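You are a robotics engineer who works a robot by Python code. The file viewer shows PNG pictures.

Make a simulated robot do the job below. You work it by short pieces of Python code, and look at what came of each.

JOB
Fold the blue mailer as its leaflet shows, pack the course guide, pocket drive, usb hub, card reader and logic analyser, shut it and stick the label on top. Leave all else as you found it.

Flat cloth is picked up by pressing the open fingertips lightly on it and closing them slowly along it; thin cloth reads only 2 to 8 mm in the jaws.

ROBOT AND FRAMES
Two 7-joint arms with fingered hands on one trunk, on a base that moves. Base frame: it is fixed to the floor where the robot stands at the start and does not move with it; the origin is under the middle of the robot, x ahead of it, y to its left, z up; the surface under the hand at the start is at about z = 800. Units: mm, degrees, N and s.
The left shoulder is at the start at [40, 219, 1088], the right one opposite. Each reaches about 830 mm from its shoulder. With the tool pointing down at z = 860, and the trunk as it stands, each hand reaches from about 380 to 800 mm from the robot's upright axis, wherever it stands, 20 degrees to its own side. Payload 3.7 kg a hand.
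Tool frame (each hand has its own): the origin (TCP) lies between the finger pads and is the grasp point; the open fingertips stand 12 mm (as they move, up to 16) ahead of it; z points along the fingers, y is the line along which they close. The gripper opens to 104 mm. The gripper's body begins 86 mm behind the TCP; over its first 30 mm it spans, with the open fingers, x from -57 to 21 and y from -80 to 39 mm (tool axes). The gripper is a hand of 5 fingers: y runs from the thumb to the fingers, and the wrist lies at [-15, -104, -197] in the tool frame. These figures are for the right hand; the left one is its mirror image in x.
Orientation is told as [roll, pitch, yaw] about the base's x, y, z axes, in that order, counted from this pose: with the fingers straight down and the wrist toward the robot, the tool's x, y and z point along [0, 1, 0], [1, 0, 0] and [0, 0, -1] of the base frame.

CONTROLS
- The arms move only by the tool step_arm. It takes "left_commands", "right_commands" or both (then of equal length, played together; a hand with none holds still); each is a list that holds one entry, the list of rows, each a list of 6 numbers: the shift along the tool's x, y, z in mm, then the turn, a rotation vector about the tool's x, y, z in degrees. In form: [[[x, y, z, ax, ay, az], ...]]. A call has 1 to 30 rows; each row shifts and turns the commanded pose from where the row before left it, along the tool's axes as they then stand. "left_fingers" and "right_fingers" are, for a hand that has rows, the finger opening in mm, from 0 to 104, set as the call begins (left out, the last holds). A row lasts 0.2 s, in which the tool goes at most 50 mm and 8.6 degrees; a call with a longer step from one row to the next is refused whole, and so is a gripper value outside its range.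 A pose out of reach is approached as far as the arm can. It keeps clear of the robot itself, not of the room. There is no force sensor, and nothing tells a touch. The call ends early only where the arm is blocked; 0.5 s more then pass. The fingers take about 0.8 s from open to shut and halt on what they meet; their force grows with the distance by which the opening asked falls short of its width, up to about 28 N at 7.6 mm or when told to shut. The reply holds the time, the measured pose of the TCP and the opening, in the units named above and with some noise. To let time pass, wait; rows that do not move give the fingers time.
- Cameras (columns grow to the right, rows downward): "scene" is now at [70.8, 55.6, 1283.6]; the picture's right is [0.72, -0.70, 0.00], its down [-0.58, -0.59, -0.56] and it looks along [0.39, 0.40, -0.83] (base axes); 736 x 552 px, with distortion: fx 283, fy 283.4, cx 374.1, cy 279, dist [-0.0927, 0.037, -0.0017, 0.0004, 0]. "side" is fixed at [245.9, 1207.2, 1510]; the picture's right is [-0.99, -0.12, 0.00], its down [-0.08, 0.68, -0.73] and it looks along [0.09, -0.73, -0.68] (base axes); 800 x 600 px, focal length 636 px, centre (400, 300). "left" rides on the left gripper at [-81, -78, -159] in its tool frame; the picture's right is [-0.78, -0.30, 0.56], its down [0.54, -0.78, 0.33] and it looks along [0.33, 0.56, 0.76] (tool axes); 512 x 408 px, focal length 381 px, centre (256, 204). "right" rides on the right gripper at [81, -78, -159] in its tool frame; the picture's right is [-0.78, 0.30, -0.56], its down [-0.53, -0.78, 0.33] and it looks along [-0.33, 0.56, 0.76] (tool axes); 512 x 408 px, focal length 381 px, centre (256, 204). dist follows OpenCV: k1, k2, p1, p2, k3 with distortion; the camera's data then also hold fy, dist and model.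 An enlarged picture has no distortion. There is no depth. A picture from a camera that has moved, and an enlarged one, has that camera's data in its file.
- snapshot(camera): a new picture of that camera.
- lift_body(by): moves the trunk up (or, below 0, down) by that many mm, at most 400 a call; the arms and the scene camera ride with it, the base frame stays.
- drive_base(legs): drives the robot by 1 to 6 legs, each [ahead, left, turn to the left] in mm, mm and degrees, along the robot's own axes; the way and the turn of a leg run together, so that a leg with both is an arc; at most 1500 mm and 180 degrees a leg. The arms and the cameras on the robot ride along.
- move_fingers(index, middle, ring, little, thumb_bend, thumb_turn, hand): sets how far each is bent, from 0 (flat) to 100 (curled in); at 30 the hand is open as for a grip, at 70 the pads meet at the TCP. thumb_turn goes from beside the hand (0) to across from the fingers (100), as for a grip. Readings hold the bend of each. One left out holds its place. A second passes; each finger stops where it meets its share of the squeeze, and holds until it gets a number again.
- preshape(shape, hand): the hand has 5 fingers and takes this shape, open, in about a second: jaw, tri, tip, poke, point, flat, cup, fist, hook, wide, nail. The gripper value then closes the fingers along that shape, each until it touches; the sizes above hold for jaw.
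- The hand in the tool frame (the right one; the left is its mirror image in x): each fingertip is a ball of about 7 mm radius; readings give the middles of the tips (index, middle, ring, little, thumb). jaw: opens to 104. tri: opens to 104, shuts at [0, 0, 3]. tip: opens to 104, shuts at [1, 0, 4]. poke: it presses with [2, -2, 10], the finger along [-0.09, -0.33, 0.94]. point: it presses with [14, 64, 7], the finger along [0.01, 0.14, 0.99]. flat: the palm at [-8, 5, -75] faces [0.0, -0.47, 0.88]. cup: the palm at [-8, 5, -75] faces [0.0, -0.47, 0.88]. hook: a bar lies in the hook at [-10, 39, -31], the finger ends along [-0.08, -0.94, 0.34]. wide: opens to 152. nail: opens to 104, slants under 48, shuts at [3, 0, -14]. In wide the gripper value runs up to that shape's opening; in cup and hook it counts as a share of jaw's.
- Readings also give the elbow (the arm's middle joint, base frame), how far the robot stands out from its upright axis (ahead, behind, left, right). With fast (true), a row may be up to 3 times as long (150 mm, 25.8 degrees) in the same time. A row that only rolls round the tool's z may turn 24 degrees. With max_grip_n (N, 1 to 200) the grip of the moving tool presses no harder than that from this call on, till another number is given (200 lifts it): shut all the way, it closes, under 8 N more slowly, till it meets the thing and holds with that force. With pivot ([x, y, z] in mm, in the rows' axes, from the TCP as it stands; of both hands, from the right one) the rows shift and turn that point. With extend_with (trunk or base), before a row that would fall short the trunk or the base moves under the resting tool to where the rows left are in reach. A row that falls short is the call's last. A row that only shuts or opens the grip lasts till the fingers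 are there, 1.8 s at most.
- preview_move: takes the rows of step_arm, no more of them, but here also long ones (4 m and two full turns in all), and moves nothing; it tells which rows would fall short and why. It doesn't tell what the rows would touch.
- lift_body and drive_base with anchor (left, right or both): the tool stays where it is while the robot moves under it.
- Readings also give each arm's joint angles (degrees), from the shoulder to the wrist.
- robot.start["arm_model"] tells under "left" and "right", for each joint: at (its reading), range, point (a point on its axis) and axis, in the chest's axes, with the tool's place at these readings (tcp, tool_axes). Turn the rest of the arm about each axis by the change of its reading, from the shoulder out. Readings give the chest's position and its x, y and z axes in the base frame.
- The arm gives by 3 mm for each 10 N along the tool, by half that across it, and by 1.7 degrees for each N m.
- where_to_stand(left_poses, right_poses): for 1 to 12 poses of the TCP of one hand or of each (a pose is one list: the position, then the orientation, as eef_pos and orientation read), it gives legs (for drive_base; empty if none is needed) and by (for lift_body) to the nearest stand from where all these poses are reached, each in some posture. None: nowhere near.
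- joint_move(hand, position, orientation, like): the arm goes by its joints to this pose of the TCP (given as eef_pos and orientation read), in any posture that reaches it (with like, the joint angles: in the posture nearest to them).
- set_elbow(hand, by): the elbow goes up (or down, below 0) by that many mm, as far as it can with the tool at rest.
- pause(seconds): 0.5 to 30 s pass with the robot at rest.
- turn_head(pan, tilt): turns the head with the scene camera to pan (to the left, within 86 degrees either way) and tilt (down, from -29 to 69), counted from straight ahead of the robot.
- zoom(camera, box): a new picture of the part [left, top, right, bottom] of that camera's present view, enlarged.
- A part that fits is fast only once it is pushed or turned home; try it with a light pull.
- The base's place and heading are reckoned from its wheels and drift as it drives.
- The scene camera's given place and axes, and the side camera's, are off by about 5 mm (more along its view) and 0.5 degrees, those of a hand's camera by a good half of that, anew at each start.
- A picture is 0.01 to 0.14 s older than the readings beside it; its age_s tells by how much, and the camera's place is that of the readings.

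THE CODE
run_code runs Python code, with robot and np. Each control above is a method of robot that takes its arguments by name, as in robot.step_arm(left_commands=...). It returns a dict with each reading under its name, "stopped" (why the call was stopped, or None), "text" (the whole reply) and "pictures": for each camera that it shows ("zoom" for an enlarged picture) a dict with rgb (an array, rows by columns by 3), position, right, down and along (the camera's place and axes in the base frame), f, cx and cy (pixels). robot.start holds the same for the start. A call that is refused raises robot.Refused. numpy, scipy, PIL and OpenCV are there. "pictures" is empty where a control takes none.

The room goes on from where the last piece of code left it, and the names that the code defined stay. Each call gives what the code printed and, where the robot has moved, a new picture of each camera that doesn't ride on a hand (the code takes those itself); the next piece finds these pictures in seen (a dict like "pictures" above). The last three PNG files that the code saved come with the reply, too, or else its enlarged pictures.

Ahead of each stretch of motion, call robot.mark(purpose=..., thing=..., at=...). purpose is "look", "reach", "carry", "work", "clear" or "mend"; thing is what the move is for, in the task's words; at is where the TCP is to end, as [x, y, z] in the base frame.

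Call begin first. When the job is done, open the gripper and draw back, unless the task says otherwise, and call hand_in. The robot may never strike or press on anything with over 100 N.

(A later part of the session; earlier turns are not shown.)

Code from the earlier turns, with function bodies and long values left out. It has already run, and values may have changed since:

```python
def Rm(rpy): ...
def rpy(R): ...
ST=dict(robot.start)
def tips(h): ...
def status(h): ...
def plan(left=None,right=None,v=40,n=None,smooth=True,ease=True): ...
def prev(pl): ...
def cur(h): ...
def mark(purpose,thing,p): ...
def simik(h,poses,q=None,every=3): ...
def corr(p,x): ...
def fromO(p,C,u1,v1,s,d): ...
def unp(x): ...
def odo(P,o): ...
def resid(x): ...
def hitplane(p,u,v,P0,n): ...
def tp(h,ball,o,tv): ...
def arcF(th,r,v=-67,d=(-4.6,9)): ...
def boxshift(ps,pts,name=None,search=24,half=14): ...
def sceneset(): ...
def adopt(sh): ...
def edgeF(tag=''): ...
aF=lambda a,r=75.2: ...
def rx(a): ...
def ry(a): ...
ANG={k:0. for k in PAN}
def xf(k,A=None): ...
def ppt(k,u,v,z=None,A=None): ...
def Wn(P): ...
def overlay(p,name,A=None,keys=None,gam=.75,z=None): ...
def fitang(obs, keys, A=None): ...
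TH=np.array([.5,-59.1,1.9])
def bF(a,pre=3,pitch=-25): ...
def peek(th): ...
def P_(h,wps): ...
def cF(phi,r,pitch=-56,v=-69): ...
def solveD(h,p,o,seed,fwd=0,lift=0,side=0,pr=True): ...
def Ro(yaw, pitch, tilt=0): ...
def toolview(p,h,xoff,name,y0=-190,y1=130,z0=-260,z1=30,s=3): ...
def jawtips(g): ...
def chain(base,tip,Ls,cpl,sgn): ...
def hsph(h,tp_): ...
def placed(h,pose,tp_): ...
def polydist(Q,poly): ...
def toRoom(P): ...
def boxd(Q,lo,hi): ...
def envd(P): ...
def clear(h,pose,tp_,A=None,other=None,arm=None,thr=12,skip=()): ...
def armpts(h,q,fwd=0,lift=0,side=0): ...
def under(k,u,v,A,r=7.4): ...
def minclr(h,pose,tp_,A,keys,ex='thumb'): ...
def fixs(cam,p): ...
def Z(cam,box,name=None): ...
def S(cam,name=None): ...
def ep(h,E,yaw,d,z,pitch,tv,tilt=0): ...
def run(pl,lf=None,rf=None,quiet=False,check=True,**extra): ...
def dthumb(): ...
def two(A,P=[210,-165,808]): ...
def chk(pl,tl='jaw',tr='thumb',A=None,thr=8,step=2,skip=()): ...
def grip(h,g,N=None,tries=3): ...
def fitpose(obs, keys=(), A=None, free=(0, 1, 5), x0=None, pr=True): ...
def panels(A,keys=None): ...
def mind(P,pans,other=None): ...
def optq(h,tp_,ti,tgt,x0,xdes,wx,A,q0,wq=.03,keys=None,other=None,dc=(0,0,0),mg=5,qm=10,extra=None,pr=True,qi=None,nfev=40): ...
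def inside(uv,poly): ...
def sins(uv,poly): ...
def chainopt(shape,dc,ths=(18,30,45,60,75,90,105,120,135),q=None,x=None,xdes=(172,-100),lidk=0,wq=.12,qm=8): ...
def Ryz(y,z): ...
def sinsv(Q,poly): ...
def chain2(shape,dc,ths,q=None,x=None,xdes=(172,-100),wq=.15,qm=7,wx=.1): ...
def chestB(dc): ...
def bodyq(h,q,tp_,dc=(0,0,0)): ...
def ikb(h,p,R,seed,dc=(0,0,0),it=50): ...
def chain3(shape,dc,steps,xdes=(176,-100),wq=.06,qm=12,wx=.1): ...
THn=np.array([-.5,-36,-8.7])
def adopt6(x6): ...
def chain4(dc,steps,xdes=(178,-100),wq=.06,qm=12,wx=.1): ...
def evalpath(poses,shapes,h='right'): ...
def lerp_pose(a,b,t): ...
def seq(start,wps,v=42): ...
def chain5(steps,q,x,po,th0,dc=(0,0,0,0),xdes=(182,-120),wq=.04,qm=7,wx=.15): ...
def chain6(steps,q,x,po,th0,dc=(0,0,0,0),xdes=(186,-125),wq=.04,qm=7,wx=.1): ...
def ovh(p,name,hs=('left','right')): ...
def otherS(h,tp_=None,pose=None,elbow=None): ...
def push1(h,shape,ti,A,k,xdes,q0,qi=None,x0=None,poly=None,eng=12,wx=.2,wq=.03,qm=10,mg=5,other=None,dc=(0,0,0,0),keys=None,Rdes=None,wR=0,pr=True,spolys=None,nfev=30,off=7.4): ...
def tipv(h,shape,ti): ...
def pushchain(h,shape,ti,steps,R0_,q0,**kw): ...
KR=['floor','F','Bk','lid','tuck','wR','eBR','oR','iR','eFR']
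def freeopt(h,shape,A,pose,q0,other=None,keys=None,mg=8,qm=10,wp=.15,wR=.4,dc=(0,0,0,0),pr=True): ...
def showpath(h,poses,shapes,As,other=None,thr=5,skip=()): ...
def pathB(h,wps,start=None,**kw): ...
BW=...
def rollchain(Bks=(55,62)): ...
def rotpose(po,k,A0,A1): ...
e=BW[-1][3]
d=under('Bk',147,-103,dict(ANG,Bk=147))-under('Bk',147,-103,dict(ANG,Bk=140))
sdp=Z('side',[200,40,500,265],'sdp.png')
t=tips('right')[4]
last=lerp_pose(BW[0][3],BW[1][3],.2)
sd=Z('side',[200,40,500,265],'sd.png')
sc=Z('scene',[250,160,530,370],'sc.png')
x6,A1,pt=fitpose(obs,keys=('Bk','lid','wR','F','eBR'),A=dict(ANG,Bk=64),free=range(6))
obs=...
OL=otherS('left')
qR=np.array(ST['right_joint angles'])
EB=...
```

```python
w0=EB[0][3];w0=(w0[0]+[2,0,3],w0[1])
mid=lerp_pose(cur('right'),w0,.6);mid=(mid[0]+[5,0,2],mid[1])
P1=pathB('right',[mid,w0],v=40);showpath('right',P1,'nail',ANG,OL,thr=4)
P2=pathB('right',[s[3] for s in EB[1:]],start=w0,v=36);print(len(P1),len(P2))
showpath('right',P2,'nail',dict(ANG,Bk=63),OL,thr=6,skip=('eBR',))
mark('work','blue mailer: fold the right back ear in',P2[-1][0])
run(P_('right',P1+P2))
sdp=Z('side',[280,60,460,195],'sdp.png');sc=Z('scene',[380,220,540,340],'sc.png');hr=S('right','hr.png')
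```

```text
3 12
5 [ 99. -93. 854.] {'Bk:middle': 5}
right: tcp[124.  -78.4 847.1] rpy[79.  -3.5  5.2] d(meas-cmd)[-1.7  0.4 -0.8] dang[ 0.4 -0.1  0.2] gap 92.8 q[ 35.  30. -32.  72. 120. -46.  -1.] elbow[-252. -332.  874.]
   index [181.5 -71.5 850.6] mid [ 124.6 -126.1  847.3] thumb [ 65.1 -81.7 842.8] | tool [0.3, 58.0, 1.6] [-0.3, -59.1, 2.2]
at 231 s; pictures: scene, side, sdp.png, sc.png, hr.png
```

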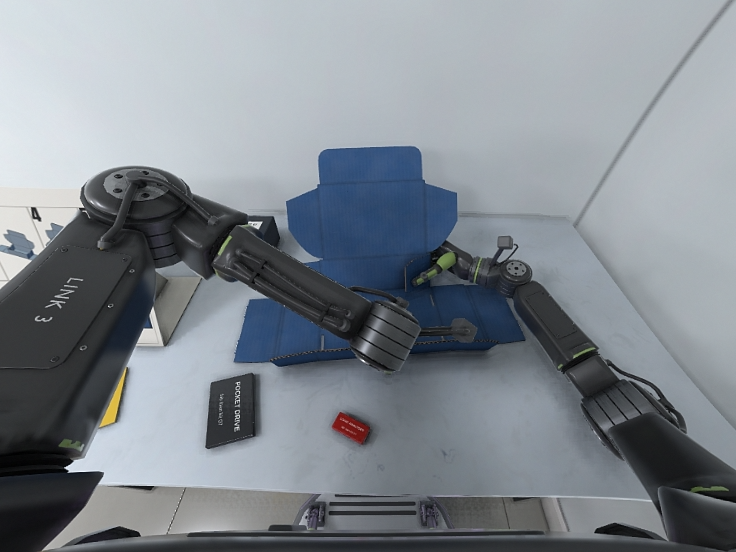

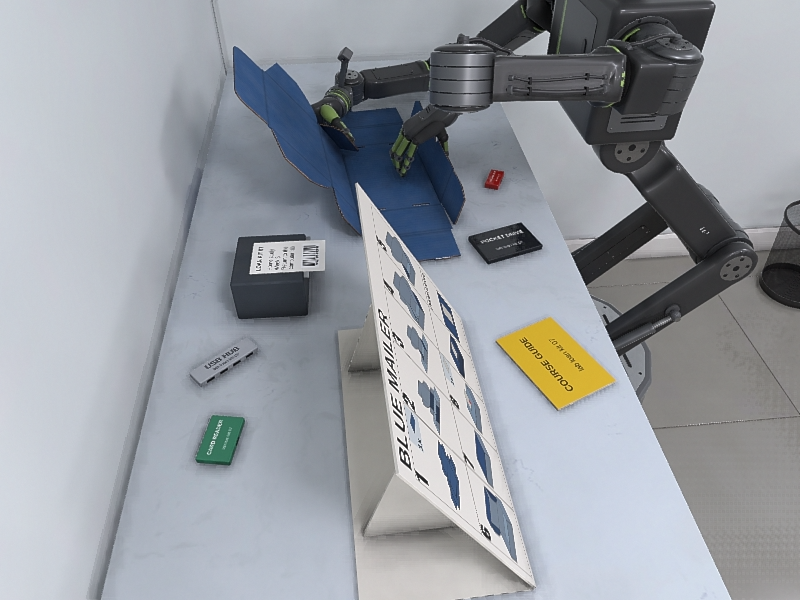

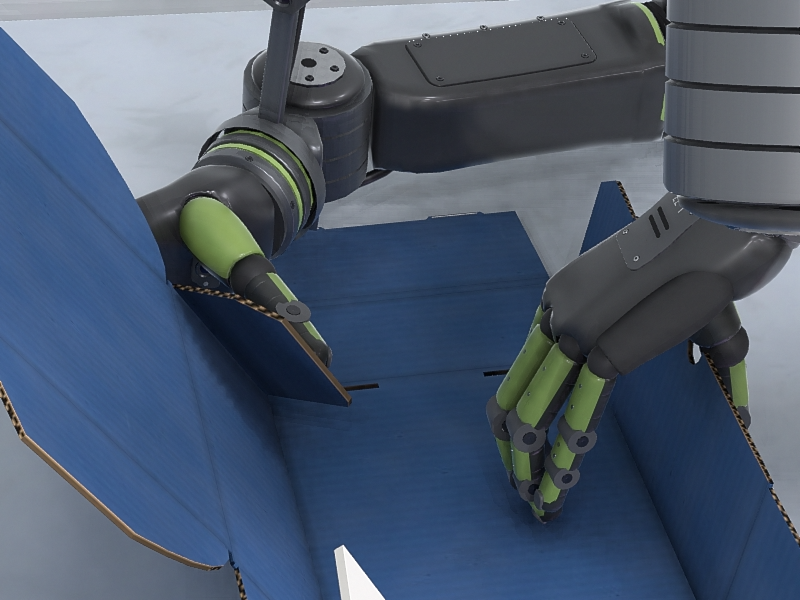

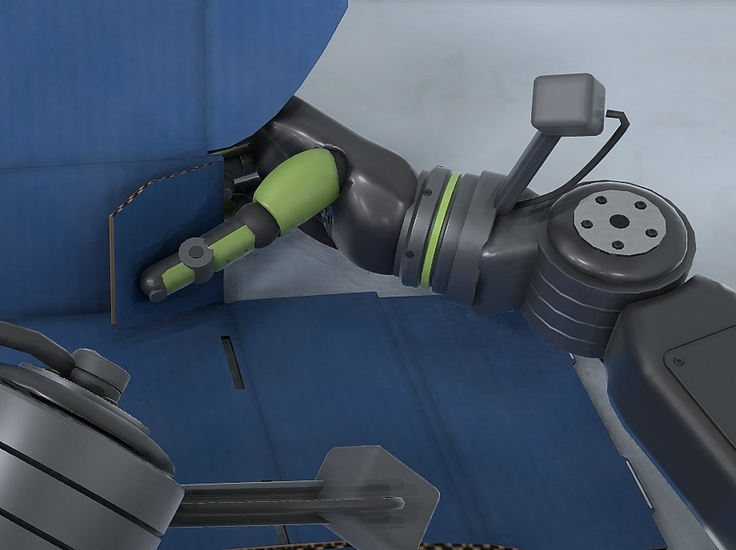

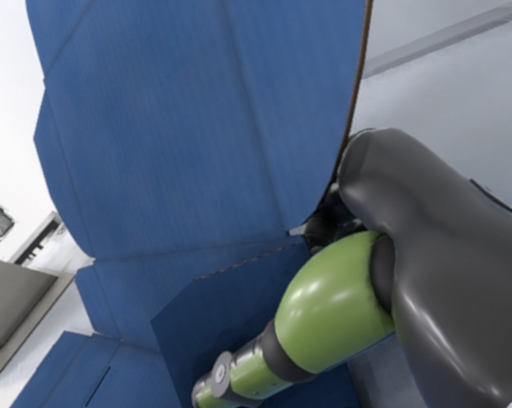

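```python
obs=[(sdp,(351,403),'eBR',(86,-200.5)),(sdp,(289,322),'eBR',(142,-200.5)),(sdp,(172,284),'eBR',(156.5,-123.5)),(sdp,(226,566),'lid',(158.7,114.5)),(sdp,(134,536),'wL',(197,168)),(sdp,(379,385),'floor',(26,-120)),(sdp,(514,211),'iR',(-75.7,-287.3)),
(sc,(111,217),'eBR',(142,-200.5)),(sc,(114,325),'eBR',(86,-200.5)),(sc,(224,336),'floor',(60,-120)),(sc,(240,389),'floor',(26,-120)),(sc,(208,151),'lid',(158.7,-114.5))]
x6,A1,pt=fitpose(obs,keys=('Bk','eBR'),A=dict(ANG,Bk=55,eBR=140),free=(0,1,5))
```

```text
pose [ 7.6  3.4  0.   0.   0.  -2.5] {'Bk': 59.1, 'eBR': 142.7} res [-1.9  0.9 -4.6 -2.9 -2.2 -0.3 -6.9 -6.5 11.5  8.5 -2.7  1.5  5.8  2.8  2.7 -0.9  0.7  1.4 -0.4 -1.1 -2.3 -0.8  1.2  3.6]
at 231 s; pictures: none, as the robot has not moved
```

```python
obs=[o for o in obs if o[2]!='wL']
x6,A1,pt=fitpose(obs,keys=('Bk','eBR'),A=dict(ANG,Bk=55,eBR=140),free=(0,1,5))
overlay(sdp,'o1.png',A1);overlay(sc,'o2.png',A1);
```

```text
pose [ 2.1  1.9  0.   0.   0.  -0.6] {'Bk': 57.8, 'eBR': 143.7} res [-0.   0.8 -3.7 -1.7 -2.   1.7  1.2 -5.2 -1.3  1.   0.8  1.2  1.1 -0.   0.3  2.7 -0.5  0.  -1.2  0.4 -1.3  4.5]
at 231 s; pictures: o1.png, o2.png
```

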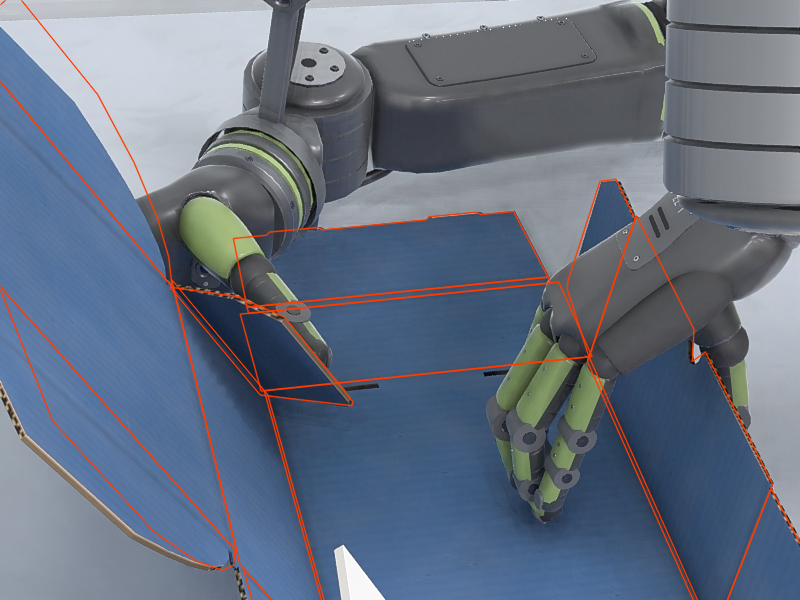

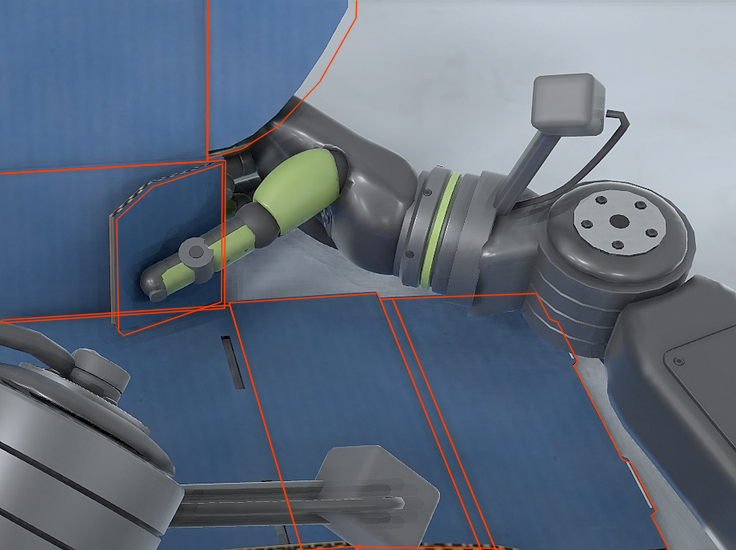

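```python
ANG.update(Bk=60,eBR=75)
OL=otherS('left');qR=np.array(ST['right_joint angles'])
oE=Rm([0,-55,60]);pE=tp('right',[-62,-305,811],oE,TH);print(ikb('right',pE[0],oE,[20,45,-25,110,100,-40,-60])[:3])
EF=pushchain('right','nail',4,[(dict(ANG,eFR=t),'eFR',(-122,-182)) for t in (-16,15,48)],Rm([0,-42,62]),[20,45,-25,120,90,-40,-50],other=OL,keys=KR,wq=.03,eng=17,mg=7,wx=.25,Rdes=Rm([0,-45,62]),wR=.15)
for s in EF: print(np.round(s[3][0]),np.round(rpy(s[3][1])),np.round(s[3][0]+s[3][1]@tipv('right','nail',4)))
r1=EB[4][3];r2=EB[3][3]
f0=EF[0][3];mids=[];q=qR
for t,off in((.12,(0,-45,22)),(.45,(10,-95,45)),(.8,(-12,-50,22))):
    po=lerp_pose(r2,f0,t);po,q=freeopt('right','nail',ANG,(po[0]+off,po[1]),q,other=OL,keys=KR,mg=14);mids.append(po)
P1=pathB('right',[EB[5][3],r1,r2]+mids+[f0],v=47);print(len(P1));showpath('right',P1,'nail',ANG,OL,thr=6)
P2=pathB('right',[s[3] for s in EF[1:]],start=f0,v=30,ease=False);print(len(P2))
simik('right',P_('right',P1+P2)['right'],every=3);prev(P_('right',P1+P2))
```

```text
(array([  1.9,  32.6,  23.4,  91.2, 120.2, -84.1, -75. ]), np.float64(2.753748214537024e-13), np.float64(30.90162904231957))
cost 2 x [-125. -183.] err 0.6 q [-22.  45.  12. 130. 114. -44. -70.] z [ 5.  6. -7.] y [3. 6. 7.] elb [-497. -390.  878.] {}
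cost 0 x [-122. -182.] err 0.0 q [ -7.  49.   3. 121. 117. -50. -63.] z [ 4.  6. -7.] y [3. 6. 7.] elb [-437. -408.  881.] {}
cost 0 x [-122. -182.] err 0.0 q [  4.  47.  -4. 117. 114. -50. -59.] z [ 3.  6. -7.] y [3. 6. 7.] elb [-399. -404.  877.] {}
[-101. -144.  881.] [-10. -47.  63.] [-119. -179.  836.]
[ -68. -147.  886.] [ -1. -46.  62.] [ -87. -182.  842.]
[ -38. -134.  895.] [ -1. -46.  62.] [ -57. -169.  851.]
p [  52. -156.  891.] moved [-18.   3.   9.] q [ 46.  36. -34.  59. 130. -84. -21.] z [-5.  8. -3.] y [8. 5. 2.] elb [-227. -363.  920.] {}
p [  16. -220.  912.] moved [ 0. -0.  0.] q [ 33.  50. -21.  80. 130. -76. -35.] z [-2.  8. -6.] y [7. 5. 5.] elb [-302. -419.  927.] {}
p [ -74. -190.  898.] moved [ 0. -3.  0.] q [ -6.  45.  14. 116. 116. -63. -50.] z [ 2.  7. -7.] y [5. 6. 7.] elb [-435. -395.  867.] {}
17
0 [123. -79. 849.] {'eBR:thumb': -12}
1 [116. -81. 851.] {'eBR:thumb': -10, 'Bk:middletip': 6}
2 [109. -83. 852.] {'eBR:thumb': -10, 'Bk:middletip': 5, 'eBR:middletip': 5, 'Bk:middle': 6}
3 [102. -85. 853.] {'eBR:thumb': -9, 'Bk:middle': 4, 'Bk:middletip': 4, 'eBR:middletip': 4, 'eBR:middle': 6}
4 [  94. -109.  856.] {'eBR:thumbtip': -6, 'eBR:thumb': -1, 'Bk:middle': 2, 'eBR:middle': 2}
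5 [  71. -138.  876.] {'wR:index': -9, 'wR:middle': -3, 'lid:index': 0, 'lid:indextip': 4}
14 [ -92. -170.  890.] {'eFR:thumbtip': 4}
3
0 tcp [123. -79. 849.] err 0 m 48 [ 34.  25. -24.  69. 112. -55.   1.] elb [-246. -311.  860.] wr [  46. -289.  866.]
3 tcp [102. -85. 853.] err 0 m 26 [ 49.  16. -18.  39. 108. -89. -10.] elb [-176. -270.  904.] wr [ 112. -308.  865.]
6 tcp [  48. -163.  894.] err 0 m 24 [ 41.  29. -14.  62. 115. -91. -16.] elb [-229. -337.  892.] wr [  59. -384.  923.]
9 tcp [  16. -220.  912.] err 0 m 30 [ 30.  40.  -5.  80. 116. -85. -29.] elb [-290. -383.  889.] wr [ -13. -435.  970.]
12 tcp [ -54. -197.  902.] err 0 m 34 [  4.  39.  13. 110. 111. -73. -41.] elb [-393. -376.  850.] wr [-126. -397.  970.]
15 tcp [ -99. -152.  883.] err 0 m 15 [-14.  27.  20. 129. 102. -66. -59.] elb [-474. -316.  815.] wr [-210. -337.  942.]
18 tcp [ -61. -146.  888.] err 0 m 24 [ -2.  32.  12. 120. 103. -67. -55.] elb [-416. -341.  823.] wr [-152. -340.  951.]
19 tcp [ -38. -134.  895.] err 0 m 27 [  4.  32.   7. 117. 102. -66. -53.] elb [-388. -343.  825.] wr [-127. -330.  958.]
every row is in reach
right fingertips at the last pose, as now bent (base frame): [[420.0, -10.0, 935.0], [416.0, -88.0, 924.0], [430.0, -99.0, 928.0], [440.0, -106.0, 932.0], [406.0, -87.0, 854.0]]
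at 233 s; pictures: scene, side
```

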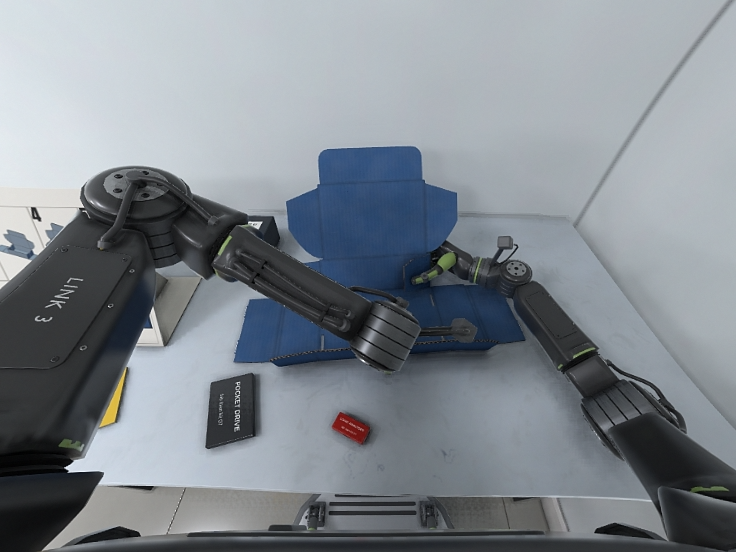

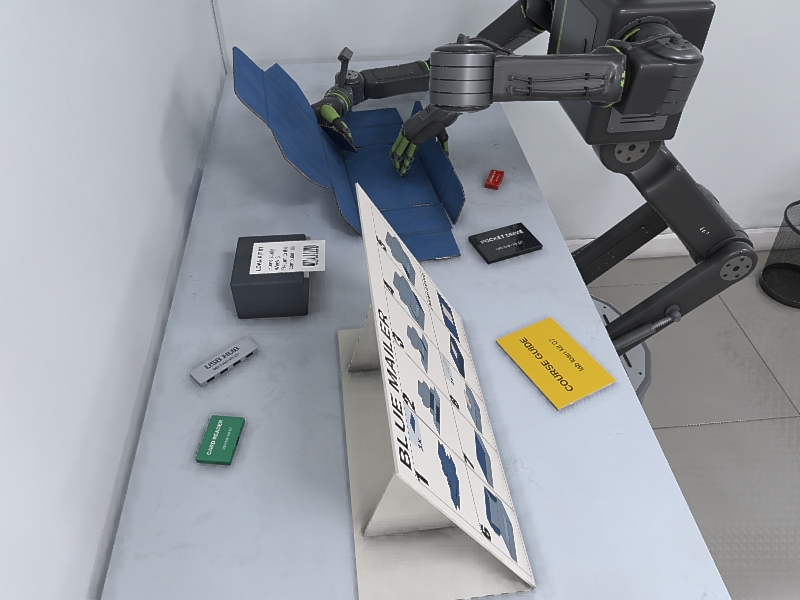

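```python
c0=cur('right')
o1=lerp_pose(c0,f0,.05)[1];o2=lerp_pose(c0,f0,.25)[1];o3=lerp_pose(c0,f0,.6)[1]
wps=[(c0[0]+[-10,-60,6],c0[1]),(c0[0]+[-22,-125,22],o1),(np.array([55,-235,900.]),o2),(np.array([-20,-225,910.]),o3)]
Pa=pathB('right',wps,v=47);print(len(Pa));showpath('right',Pa,'nail',ANG,OL,thr=6);showpath('right',Pa,'nail',dict(ANG,Bk=53),OL,thr=2,skip=('eBR',))
mark('reach','blue mailer: right front ear',f0[0])
run(P_('right',Pa))
sd=Z('side',[280,60,460,195],'sd.png');sc=Z('scene',[380,220,540,340],'sc.png')
```

```text
11
0 [123. -96. 849.] {'eBR:thumb': -10}
1 [ 117. -129.  853.] {'eBR:thumb': -6, 'eBR:thumbtip': -6}
right: tcp[ -20.3 -224.7  907.2] rpy[ 36.8 -39.4  26.5] d(meas-cmd)[-0.3  0.3 -2.8] dang[-0.1  0.  -0.2] gap 98.7 q[  2.  55.   2. 103. 129. -53. -43.] elbow[-408. -427.  911.]
   index [  19.9 -203.3  943.2] mid [ -25.6 -266.4  929.8] thumb [ -61.2 -244.2  867.8] | tool [0.3, 58.0, 1.6] [-0.4, -60.0, 1.9]
at 235 s; pictures: scene, side, sd.png, sc.png
```

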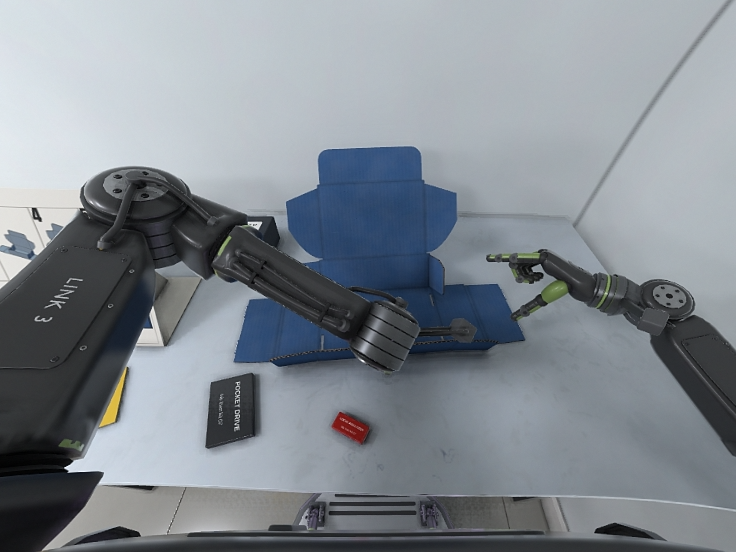

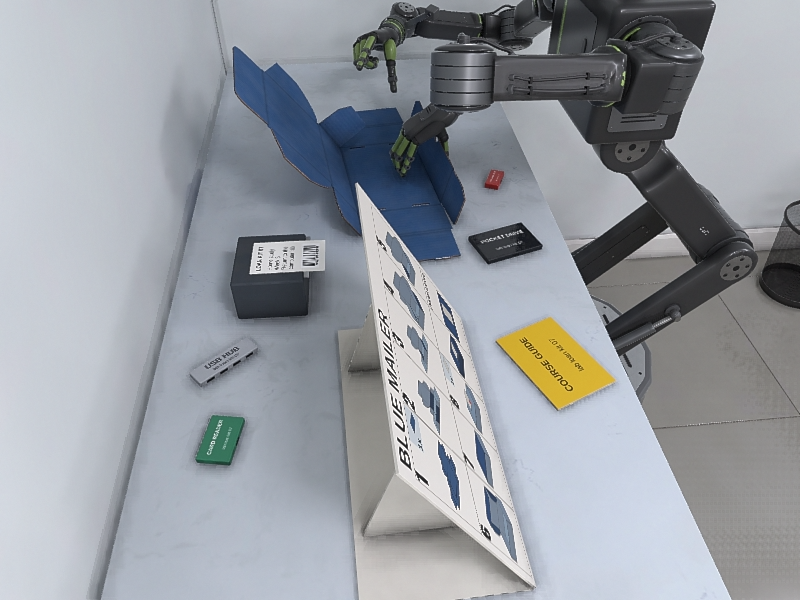

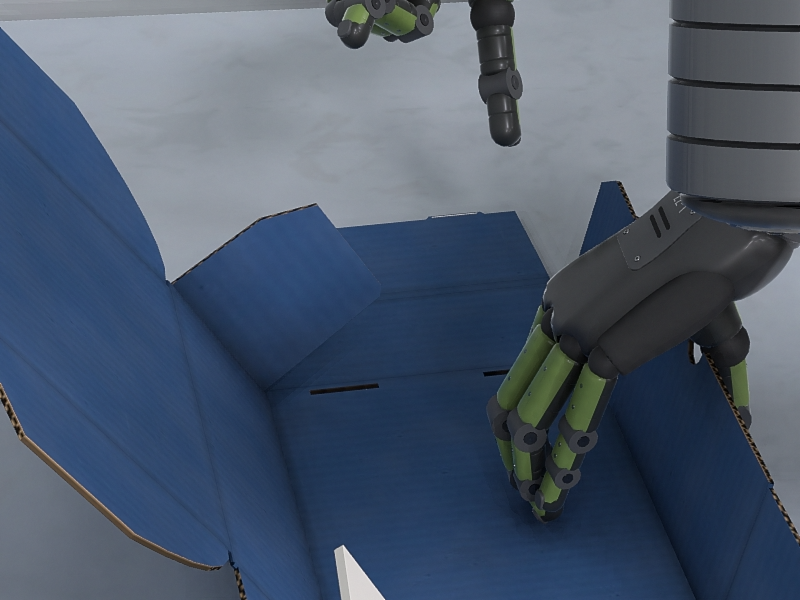

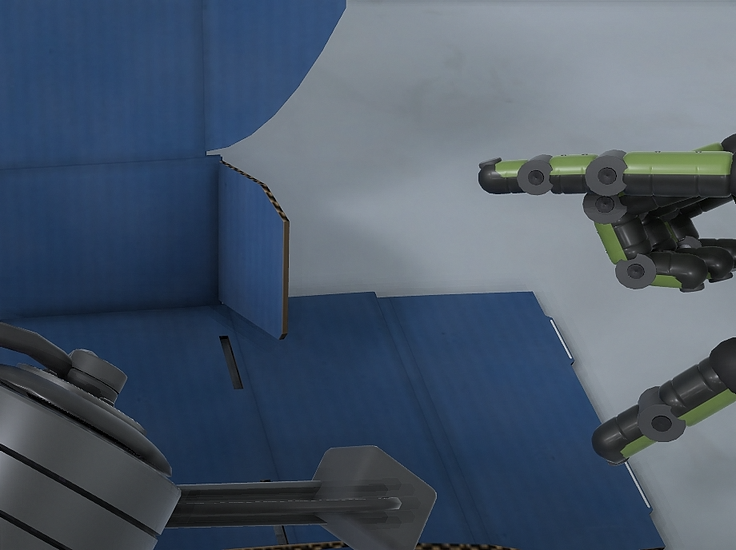

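```python
obs=[(sd,(316,205),'eBR',(142,-200.5)),(sd,(260,219),'eBR',(153.5,-175)),(sd,(381,291),'eBR',(86,-200.5)),(sd,(165,279),'lid',(158.7,-114.5)),(sd,(222,566),'lid',(158.7,114.5)),(sd,(310,392),'floor',(60,-120)),(sd,(379,385),'floor',(26,-120)),(sd,(514,211),'iR',(-75.7,-287.3)),(sd,(22,436),'wL',(227,184)),
(sc,(286,222),'eBR',(142,-200.5)),(sc,(283,337),'eBR',(86,-200.5)),(sc,(223,336),'floor',(60,-120)),(sc,(238,389),'floor',(26,-120)),(sc,(205,151),'lid',(158.7,-114.5)),(sc,(532,291),'iR',(75.7,-287.3)),(sc,(375,292),'oR',(82.8,-205))]
x6,A1,pt=fitpose(obs,keys=('Bk','eBR','lid'),A=dict(ANG,Bk=55,eBR=75),free=(0,1,5))
overlay(sd,'o1.png',A1);overlay(sc,'o2.png',A1);
```

```text
pose [16.2  3.1  0.   0.   0.  -4.5] {'Bk': 60.9, 'eBR': 80.4, 'lid': -3.7} res [ -0.1   0.7  -1.   -0.3  -1.9   3.6  -0.2  -0.1 -16.4  -9.   -7.5   0.3  -7.3   1.5   7.7   4.1  22.   33.1   2.1   2.4  -0.7   3.    0.6  -4.5  -2.1  -4.3
   5.7   1.1   6.1   6.4   3.2   0.5]
at 235 s; pictures: o1.png, o2.png
```

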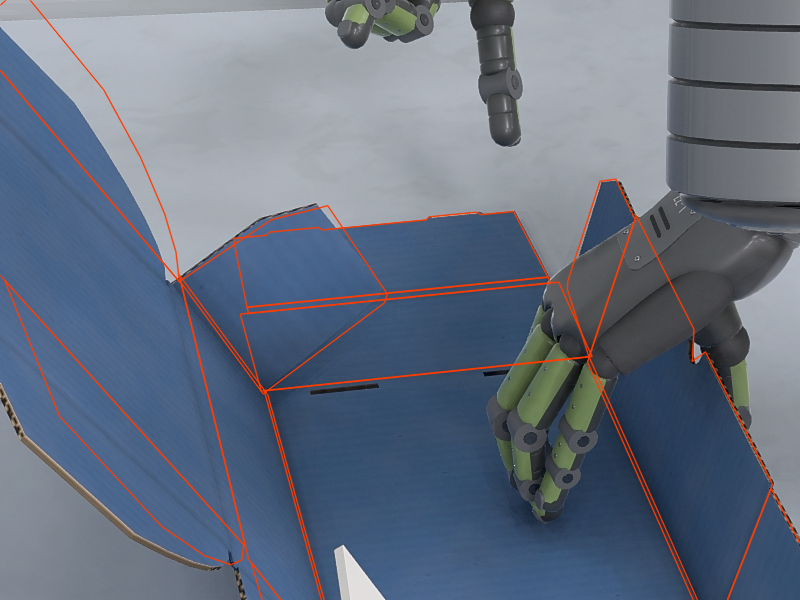

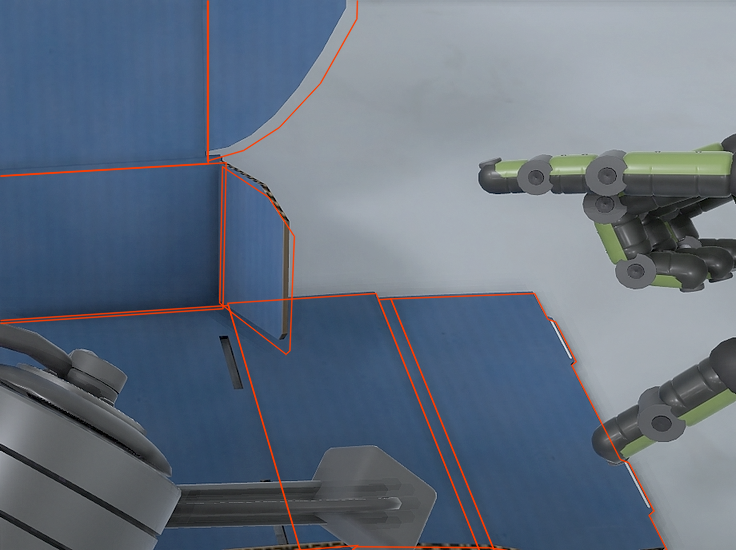

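```python
obs=[o for o in obs if o[2]!='wL']+[(sd,(22,436),'wL',(287,184)),(sd,(134,536),'wL',(227,184)),(sd,(76,103),'wR',(227,-184))]
x6,A1,pt=fitpose(obs,keys=('Bk','eBR','lid','wR'),A=dict(ANG,Bk=55,eBR=75),free=(0,1,5))
overlay(sd,'o1.png',A1);overlay(sc,'o2.png',A1);
```

```text
pose [ 2.6  0.9  0.   0.   0.  -0.5] {'Bk': 57.3, 'eBR': 81.9, 'lid': -3.0, 'wR': 9.5} res [-1.4 -0.3 -1.7  1.1 -0.2 -0.2  1.8  4.9  1.7 -5.3 -2.1  0.5 -2.1  0.6 -0.1  0.8 -0.3 -0.2 -0.1  1.7  0.1 -0.4 -0.2 -0.1  0.   4.   1.   1.2 -0.1  0.   0.
 -0.9 -1.   0.9  0.5  0.6]
at 235 s; pictures: o1.png, o2.png
```

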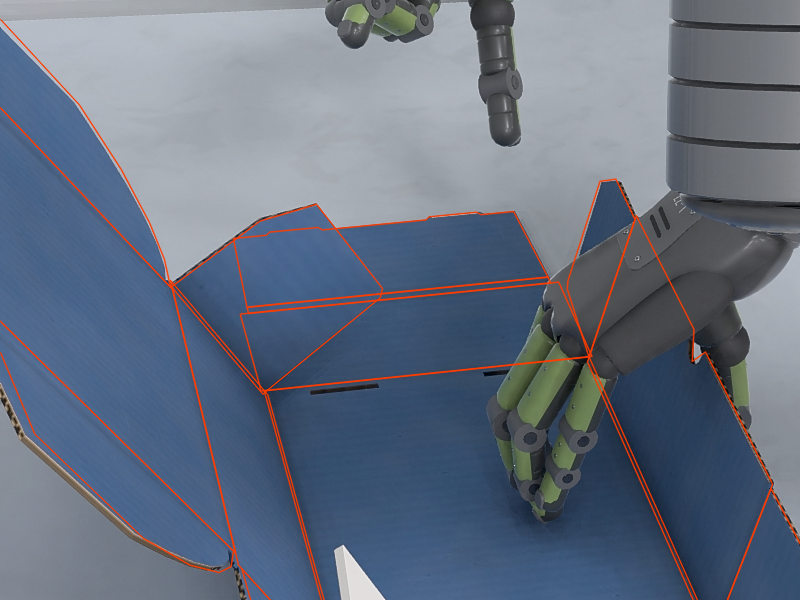

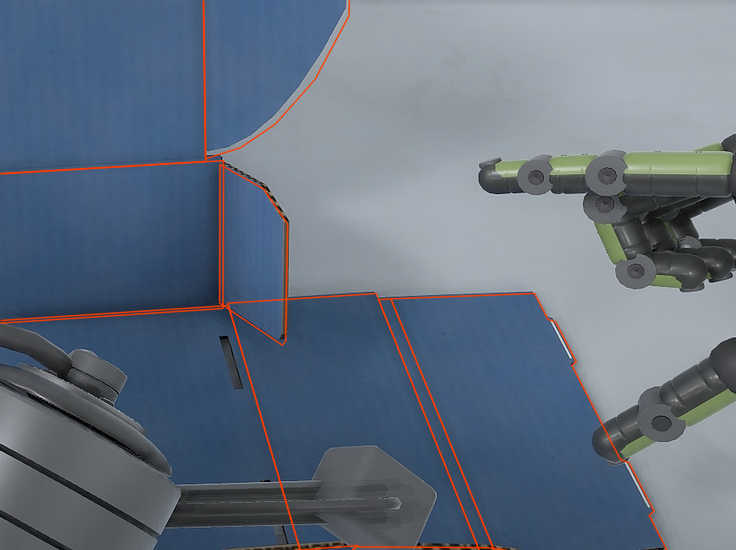

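```python
ANG.update(Bk=56,eBR=82,lid=-3,wR=10)
f0=EF[0][3]
Pa=pathB('right',[(np.array([-85,-200,897.]),lerp_pose(cur('right'),f0,.7)[1]),(f0[0]+[-2,-10,2],f0[1]),EF[1][3],EF[2][3]],v=40);print(len(Pa));showpath('right',Pa[:-3],'nail',ANG,OL,thr=6)
mark('work','blue mailer: start the right front ear',EF[2][3][0])
run(P_('right',Pa))
scp=Z('scene',[400,270,560,390],'scp.png');hr=S('right','hr.png')
oE=Rm([0,-54,62]);pE=tp('right',[-70,-312,812],oE,TH)
Pb=pathB('right',[(EF[2][3][0]+[-22,-50,0],EF[2][3][1]),(pE[0]+[0,30,14],oE),pE],v=44);print(len(Pb));showpath('right',Pb,'nail',dict(ANG,eFR=22),OL,thr=6)
mark('reach','blue mailer: right side panel',pE[0])
run(P_('right',Pb))
sd=Z('side',[280,60,460,195],'sd.png');sc=Z('scene',[400,270,560,390],'sc.png')
```

```text
9
right: tcp[ -38.5 -134.7  894.3] rpy[ -0.7 -45.9  62.5] d(meas-cmd)[-0.  -0.6 -0.7] dang[ 0.1 -0.2  0.2] gap 97.7 q[  3.  47.  -3. 117. 114. -50. -59.] elbow[-400. -403.  875.]
   index [-19.6 -97.8 934.8] mid [ -48.  -170.7  924.3] thumb [ -56.8 -170.8  849.9] | tool [0.3, 58.0, 1.6] [-0.4, -60.0, 1.9]
5
0 [ -48. -152.  895.] {'eFR:thumb': -8, 'eFR:thumbtip': -7}
4 [ -54. -283.  861.] {'table:thumbtip': 5}
right: tcp[ -54.  -278.5  859.9] rpy[ -0.2 -54.5  62. ] d(meas-cmd)[-0.1  4.4 -1. ] dang[ 0.4 -0.3 -0.2] gap 96.6 q[ -3.  44.  14.  90. 134. -77. -83.] elbow[-426. -390.  870.]
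   index [ -37.9 -247.5  906.2] mid [ -65.4 -318.1  884.1] thumb [ -68.9 -307.6  810.6] | tool [0.3, 58.0, 1.6] [-0.6, -59.1, 2.0]
at 240 s; pictures: scene, side, hr.png, sd.png, sc.png
```

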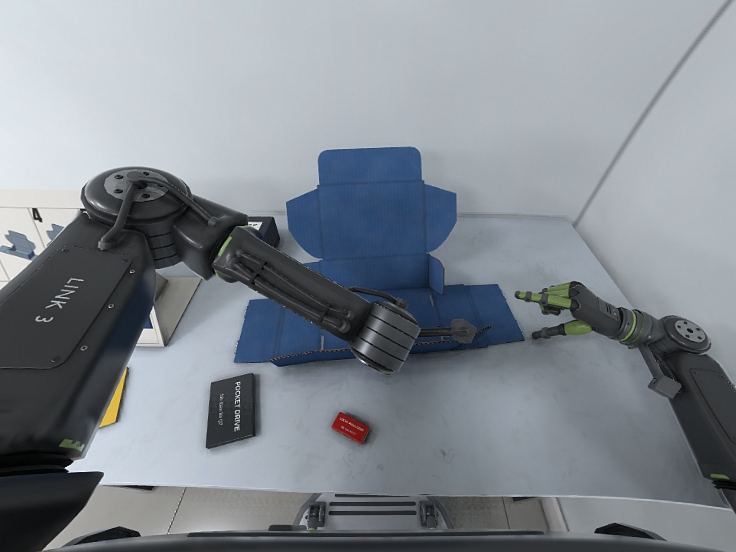

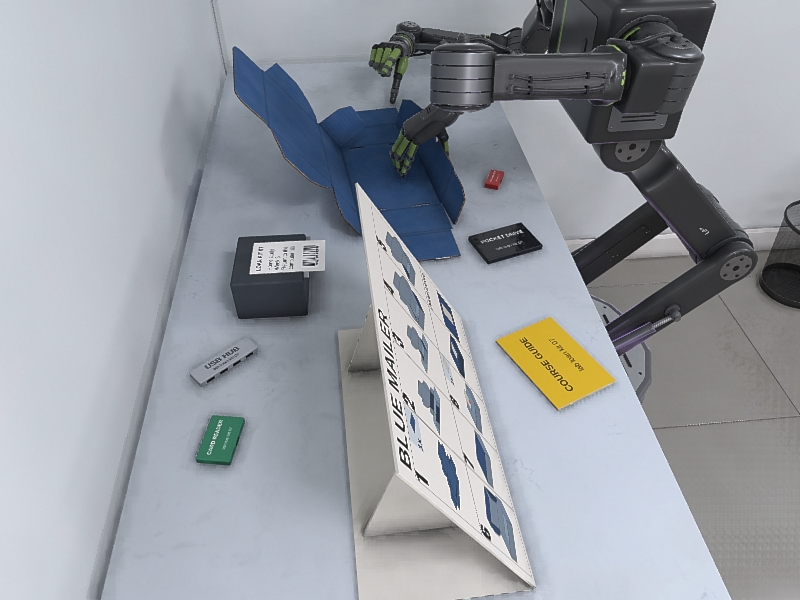

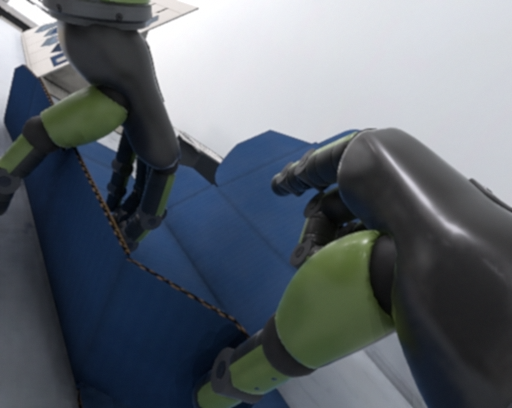

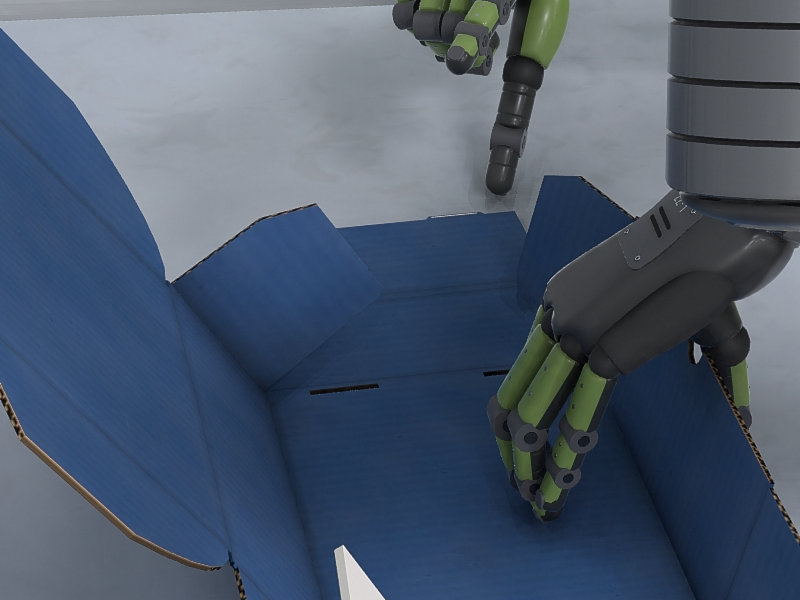

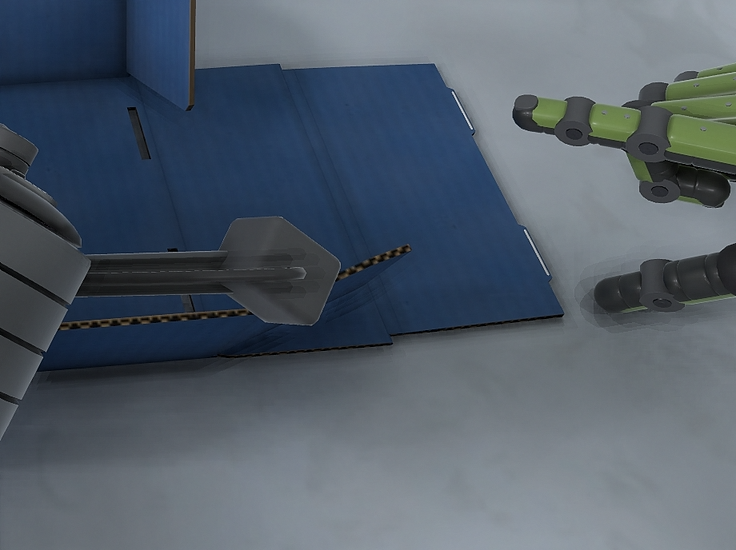

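```python
obs=[(sd,(544,175),'eFR',(-86,-200.5)),(sd,(581,177),'eFR',(-142,-200.5)),(sc,(411,248),'eFR',(-142,-200.5)),(sc,(564,316),'iR',(-75.7,-287.3)),(sc,(435,64),'iR',(75.7,-287.3)),(sc,(392,344),'oR',(-82.8,-205)),(sd,(514,211),'iR',(-75.7,-287.3))]
x6,A1,pt=fitpose(obs[1:],keys=('eFR',),A=dict(ANG,eFR=25),free=(0,1));ANG['eFR']=A1['eFR']
oE=Rm([0,-53,62]);pE=tp('right',[-68,-310,813],oE,THn);pI=tp('right',[-53,-268,813],oE,THn)
print(clear('right',pE,'nail56',ANG,thr=10))
status('left');pL=cur('left')[0];yL=0
PIN=(np.array([-90.6,pL[1],832]),[0,-15,yL])
def tiltpose(po,deg,piv=(81.3,0,800)):
    T=ry(deg);R=Rm(po[1]) if np.shape(po[1])==(3,) else po[1];return T@(po[0]-piv)+piv,T@R
TIP=tiltpose(PIN,10.5);print(TIP[0],rpy(TIP[1]))
pl=plan(left=[(pL+[-2,0,16],[0,1,-1.5]),PIN],right=[pE],n=5);prev(pl)
P=P_('left',[lerp_pose((PIN[0],Rm(PIN[1])),TIP,t) for t in (.25,.6,.9,1)]);prev({'left':pl['left']+P['left']})
```

```text
pose [-0.7  1.9  0.   0.   0.   0. ] {'eFR': 13.4} res [-11.2  -0.6   2.3   8.5  -1.    1.2  -1.2   1.3  -1.4   1.3   0.6   0.8]
{'table:thumb': -2, 'table:thumbtip': 6}
left: tcp[-72.7  -4.6 816.5] rpy[-0.4  2.7 -2.4] d(meas-cmd)[-1.4 -1.7  8.5] dang[-0.5 -1.3 -0.2] gap 67.2 q[  96.    8. -110.  121.   54.  -86.  121.] elbow[ -61.  272. 1116.]
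   index [-34.3 -11.9 810. ] mid [-31.1   3.6 811.4] thumb [-114.9   -2.8  815.6] | tool [-5.7, 38.9, 4.7] [0.0, -42.2, 2.9]
[-81.9  -2.9 862.8] [ 0.  -4.5  0. ]
every row is in reach
left fingertips at the last pose, as now bent (base frame): [[361.0, 64.0, 839.0], [357.0, 80.0, 840.0], [354.0, 97.0, 843.0], [346.0, 111.0, 857.0], [283.0, 44.0, 818.0]]
right fingertips at the last pose, as now bent (base frame): [[452.0, -163.0, 881.0], [448.0, -240.0, 861.0], [463.0, -250.0, 863.0], [473.0, -258.0, 867.0], [441.0, -232.0, 787.0]]
every row is in reach
left fingertips at the last pose, as now bent (base frame): [[369.0, 67.0, 862.0], [366.0, 83.0, 863.0], [363.0, 100.0, 866.0], [358.0, 115.0, 880.0], [290.0, 46.0, 857.0]]
at 242 s; pictures: scene, side
```

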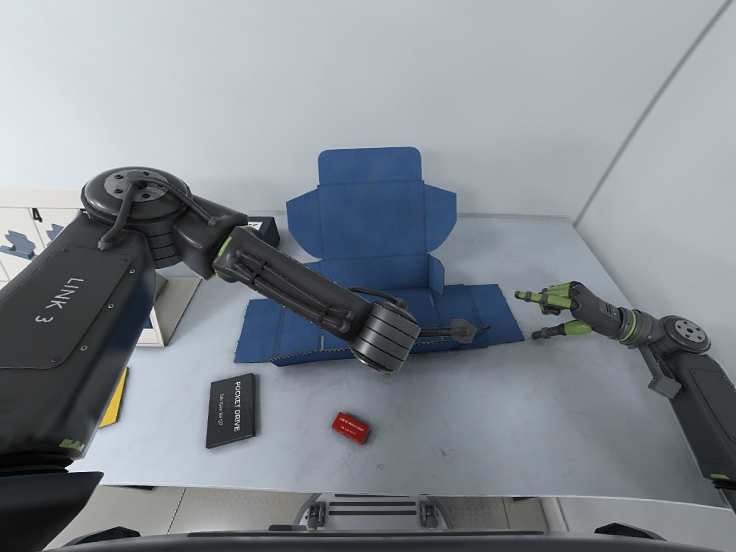

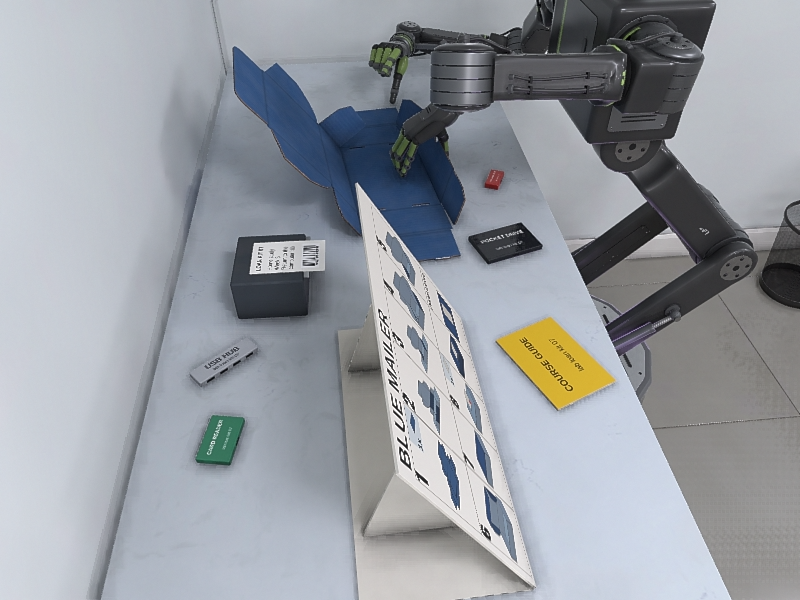

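```python
obs=[(sd,(544,175),'eFR',(-142,-200.5)),(sd,(581,177),'eFR',(-153.5,-175)),(sc,(411,248),'eFR',(-142,-200.5))]
print(fitang(obs,['eFR','F']))
for shape,tv in(('nail56',THn),('nail',TH)):
  for pit in(-35,-42,-50):
    R=Rm([0,pit,90]);S_,N=hsph('right',shape);m=np.array([n.startswith('thumb') for n in N]);P=(S_[m,:3]-tv)@R.T
    print(shape,pit,[(round(p[1]),round(p[2]),round(r)) for p,r in zip(P[::-1],S_[m,3][::-1])][:9])
```

```text
{'eFR': 19.8, 'F': 72.0} res mm [ 0.9 -1.  -0.9 -0.2 -0.6  0.2]
{'eFR': np.float64(19.808141274379253), 'F': np.float64(71.96311386944042)}
nail56 -35 [(0, 0, 7), (-7, 0, 8), (-14, 0, 8), (-21, 0, 9), (-25, 7, 9), (-30, 14, 10), (-34, 20, 10), (-38, 27, 13), (-36, 36, 14)]
nail56 -42 [(0, 0, 7), (-7, -1, 8), (-14, -2, 8), (-21, -2, 9), (-26, 4, 9), (-31, 10, 10), (-36, 16, 10), (-41, 22, 13), (-40, 31, 14)]
nail56 -50 [(0, 0, 7), (-7, -2, 8), (-14, -3, 8), (-20, -5, 9), (-26, 0, 9), (-32, 6, 10), (-38, 11, 10), (-44, 16, 13), (-44, 25, 14)]
nail -35 [(0, 0, 7), (-4, 6, 8), (-8, 11, 8), (-12, 17, 9), (-14, 25, 9), (-16, 33, 10), (-17, 40, 10), (-19, 48, 13), (-18, 57, 14)]
nail -42 [(0, 0, 7), (-5, 5, 8), (-9, 10, 8), (-14, 16, 9), (-17, 23, 9), (-19, 31, 10), (-22, 38, 10), (-25, 46, 13), (-25, 55, 14)]
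nail -50 [(0, 0, 7), (-5, 5, 8), (-11, 9, 8), (-16, 13, 9), (-20, 21, 9), (-24, 28, 10), (-27, 35, 10), (-31, 42, 13), (-33, 51, 14)]
at 242 s; pictures: none, as the robot has not moved
```

```python
ANG.update(eFR=20,F=73)
oE=Rm([0,-39,62]);pE=tp('right',[-70,-308,812],oE,THn);pI=tp('right',[-52,-268,811.5],oE,THn)
mark('reach','blue mailer: front wall',PIN[0])
run(plan(left=[(pL+[-2,0,16],[0,1,-1.5]),PIN],right=[pE],n=5),rf=56,lf=40)
grip('left',0,14)
if ST['left_finger_gap']<6:
    mark('work','blue mailer: tip it up at the front',TIP[0])
    run(P)
sd=Z('side',[280,60,460,195],'sd.png');sc=Z('scene',[400,270,560,390],'sc.png');hr=S('right','hr.png')
```

```text
left: tcp[-90.2  -3.2 834.4] rpy[ -0.3 -15.1   0. ] d(meas-cmd)[ 0.4 -0.3  2.4] dang[-0.3 -0.1 -0.1] gap 41.6 q[  96.   -2. -115.  128.   44. -106.  139.] elbow[ -62.  214. 1119.]
   index [-62.7  -9.2 838.2] mid [-62.8   7.3 837.9] thumb [-117.5   -3.5  825.2] | tool [-6.0, 27.5, 3.5] [-0.3, -28.8, 1.8]
right: tcp[ -55.6 -275.9  828.2] rpy[  0.  -39.2  62.1] d(meas-cmd)[-0.8  2.4  0.3] dang[ 0.2 -0.1  0.1] gap 55.9 q[ -4.  51.   9.  95. 124. -71. -78.] elbow[-428. -415.  895.]
   index [ -45.1 -256.9  856.5] mid [ -63.1 -308.6  862.1] thumb [ -71.4 -305.5  812.6] | tool [-0.4, 34.7, -8.2] [0.1, -35.9, -9.1]
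left gap 6.5 t 247.5 [[-6.8, 4.2, 2.9], [10.9, 5.2, 2.6], [26.5, 8.7, 0.2], [42.6, 4.2, -11.3], [-0.5, -8.7, 0.9]]
at 248 s; pictures: scene, side, sd.png, sc.png, hr.png
```

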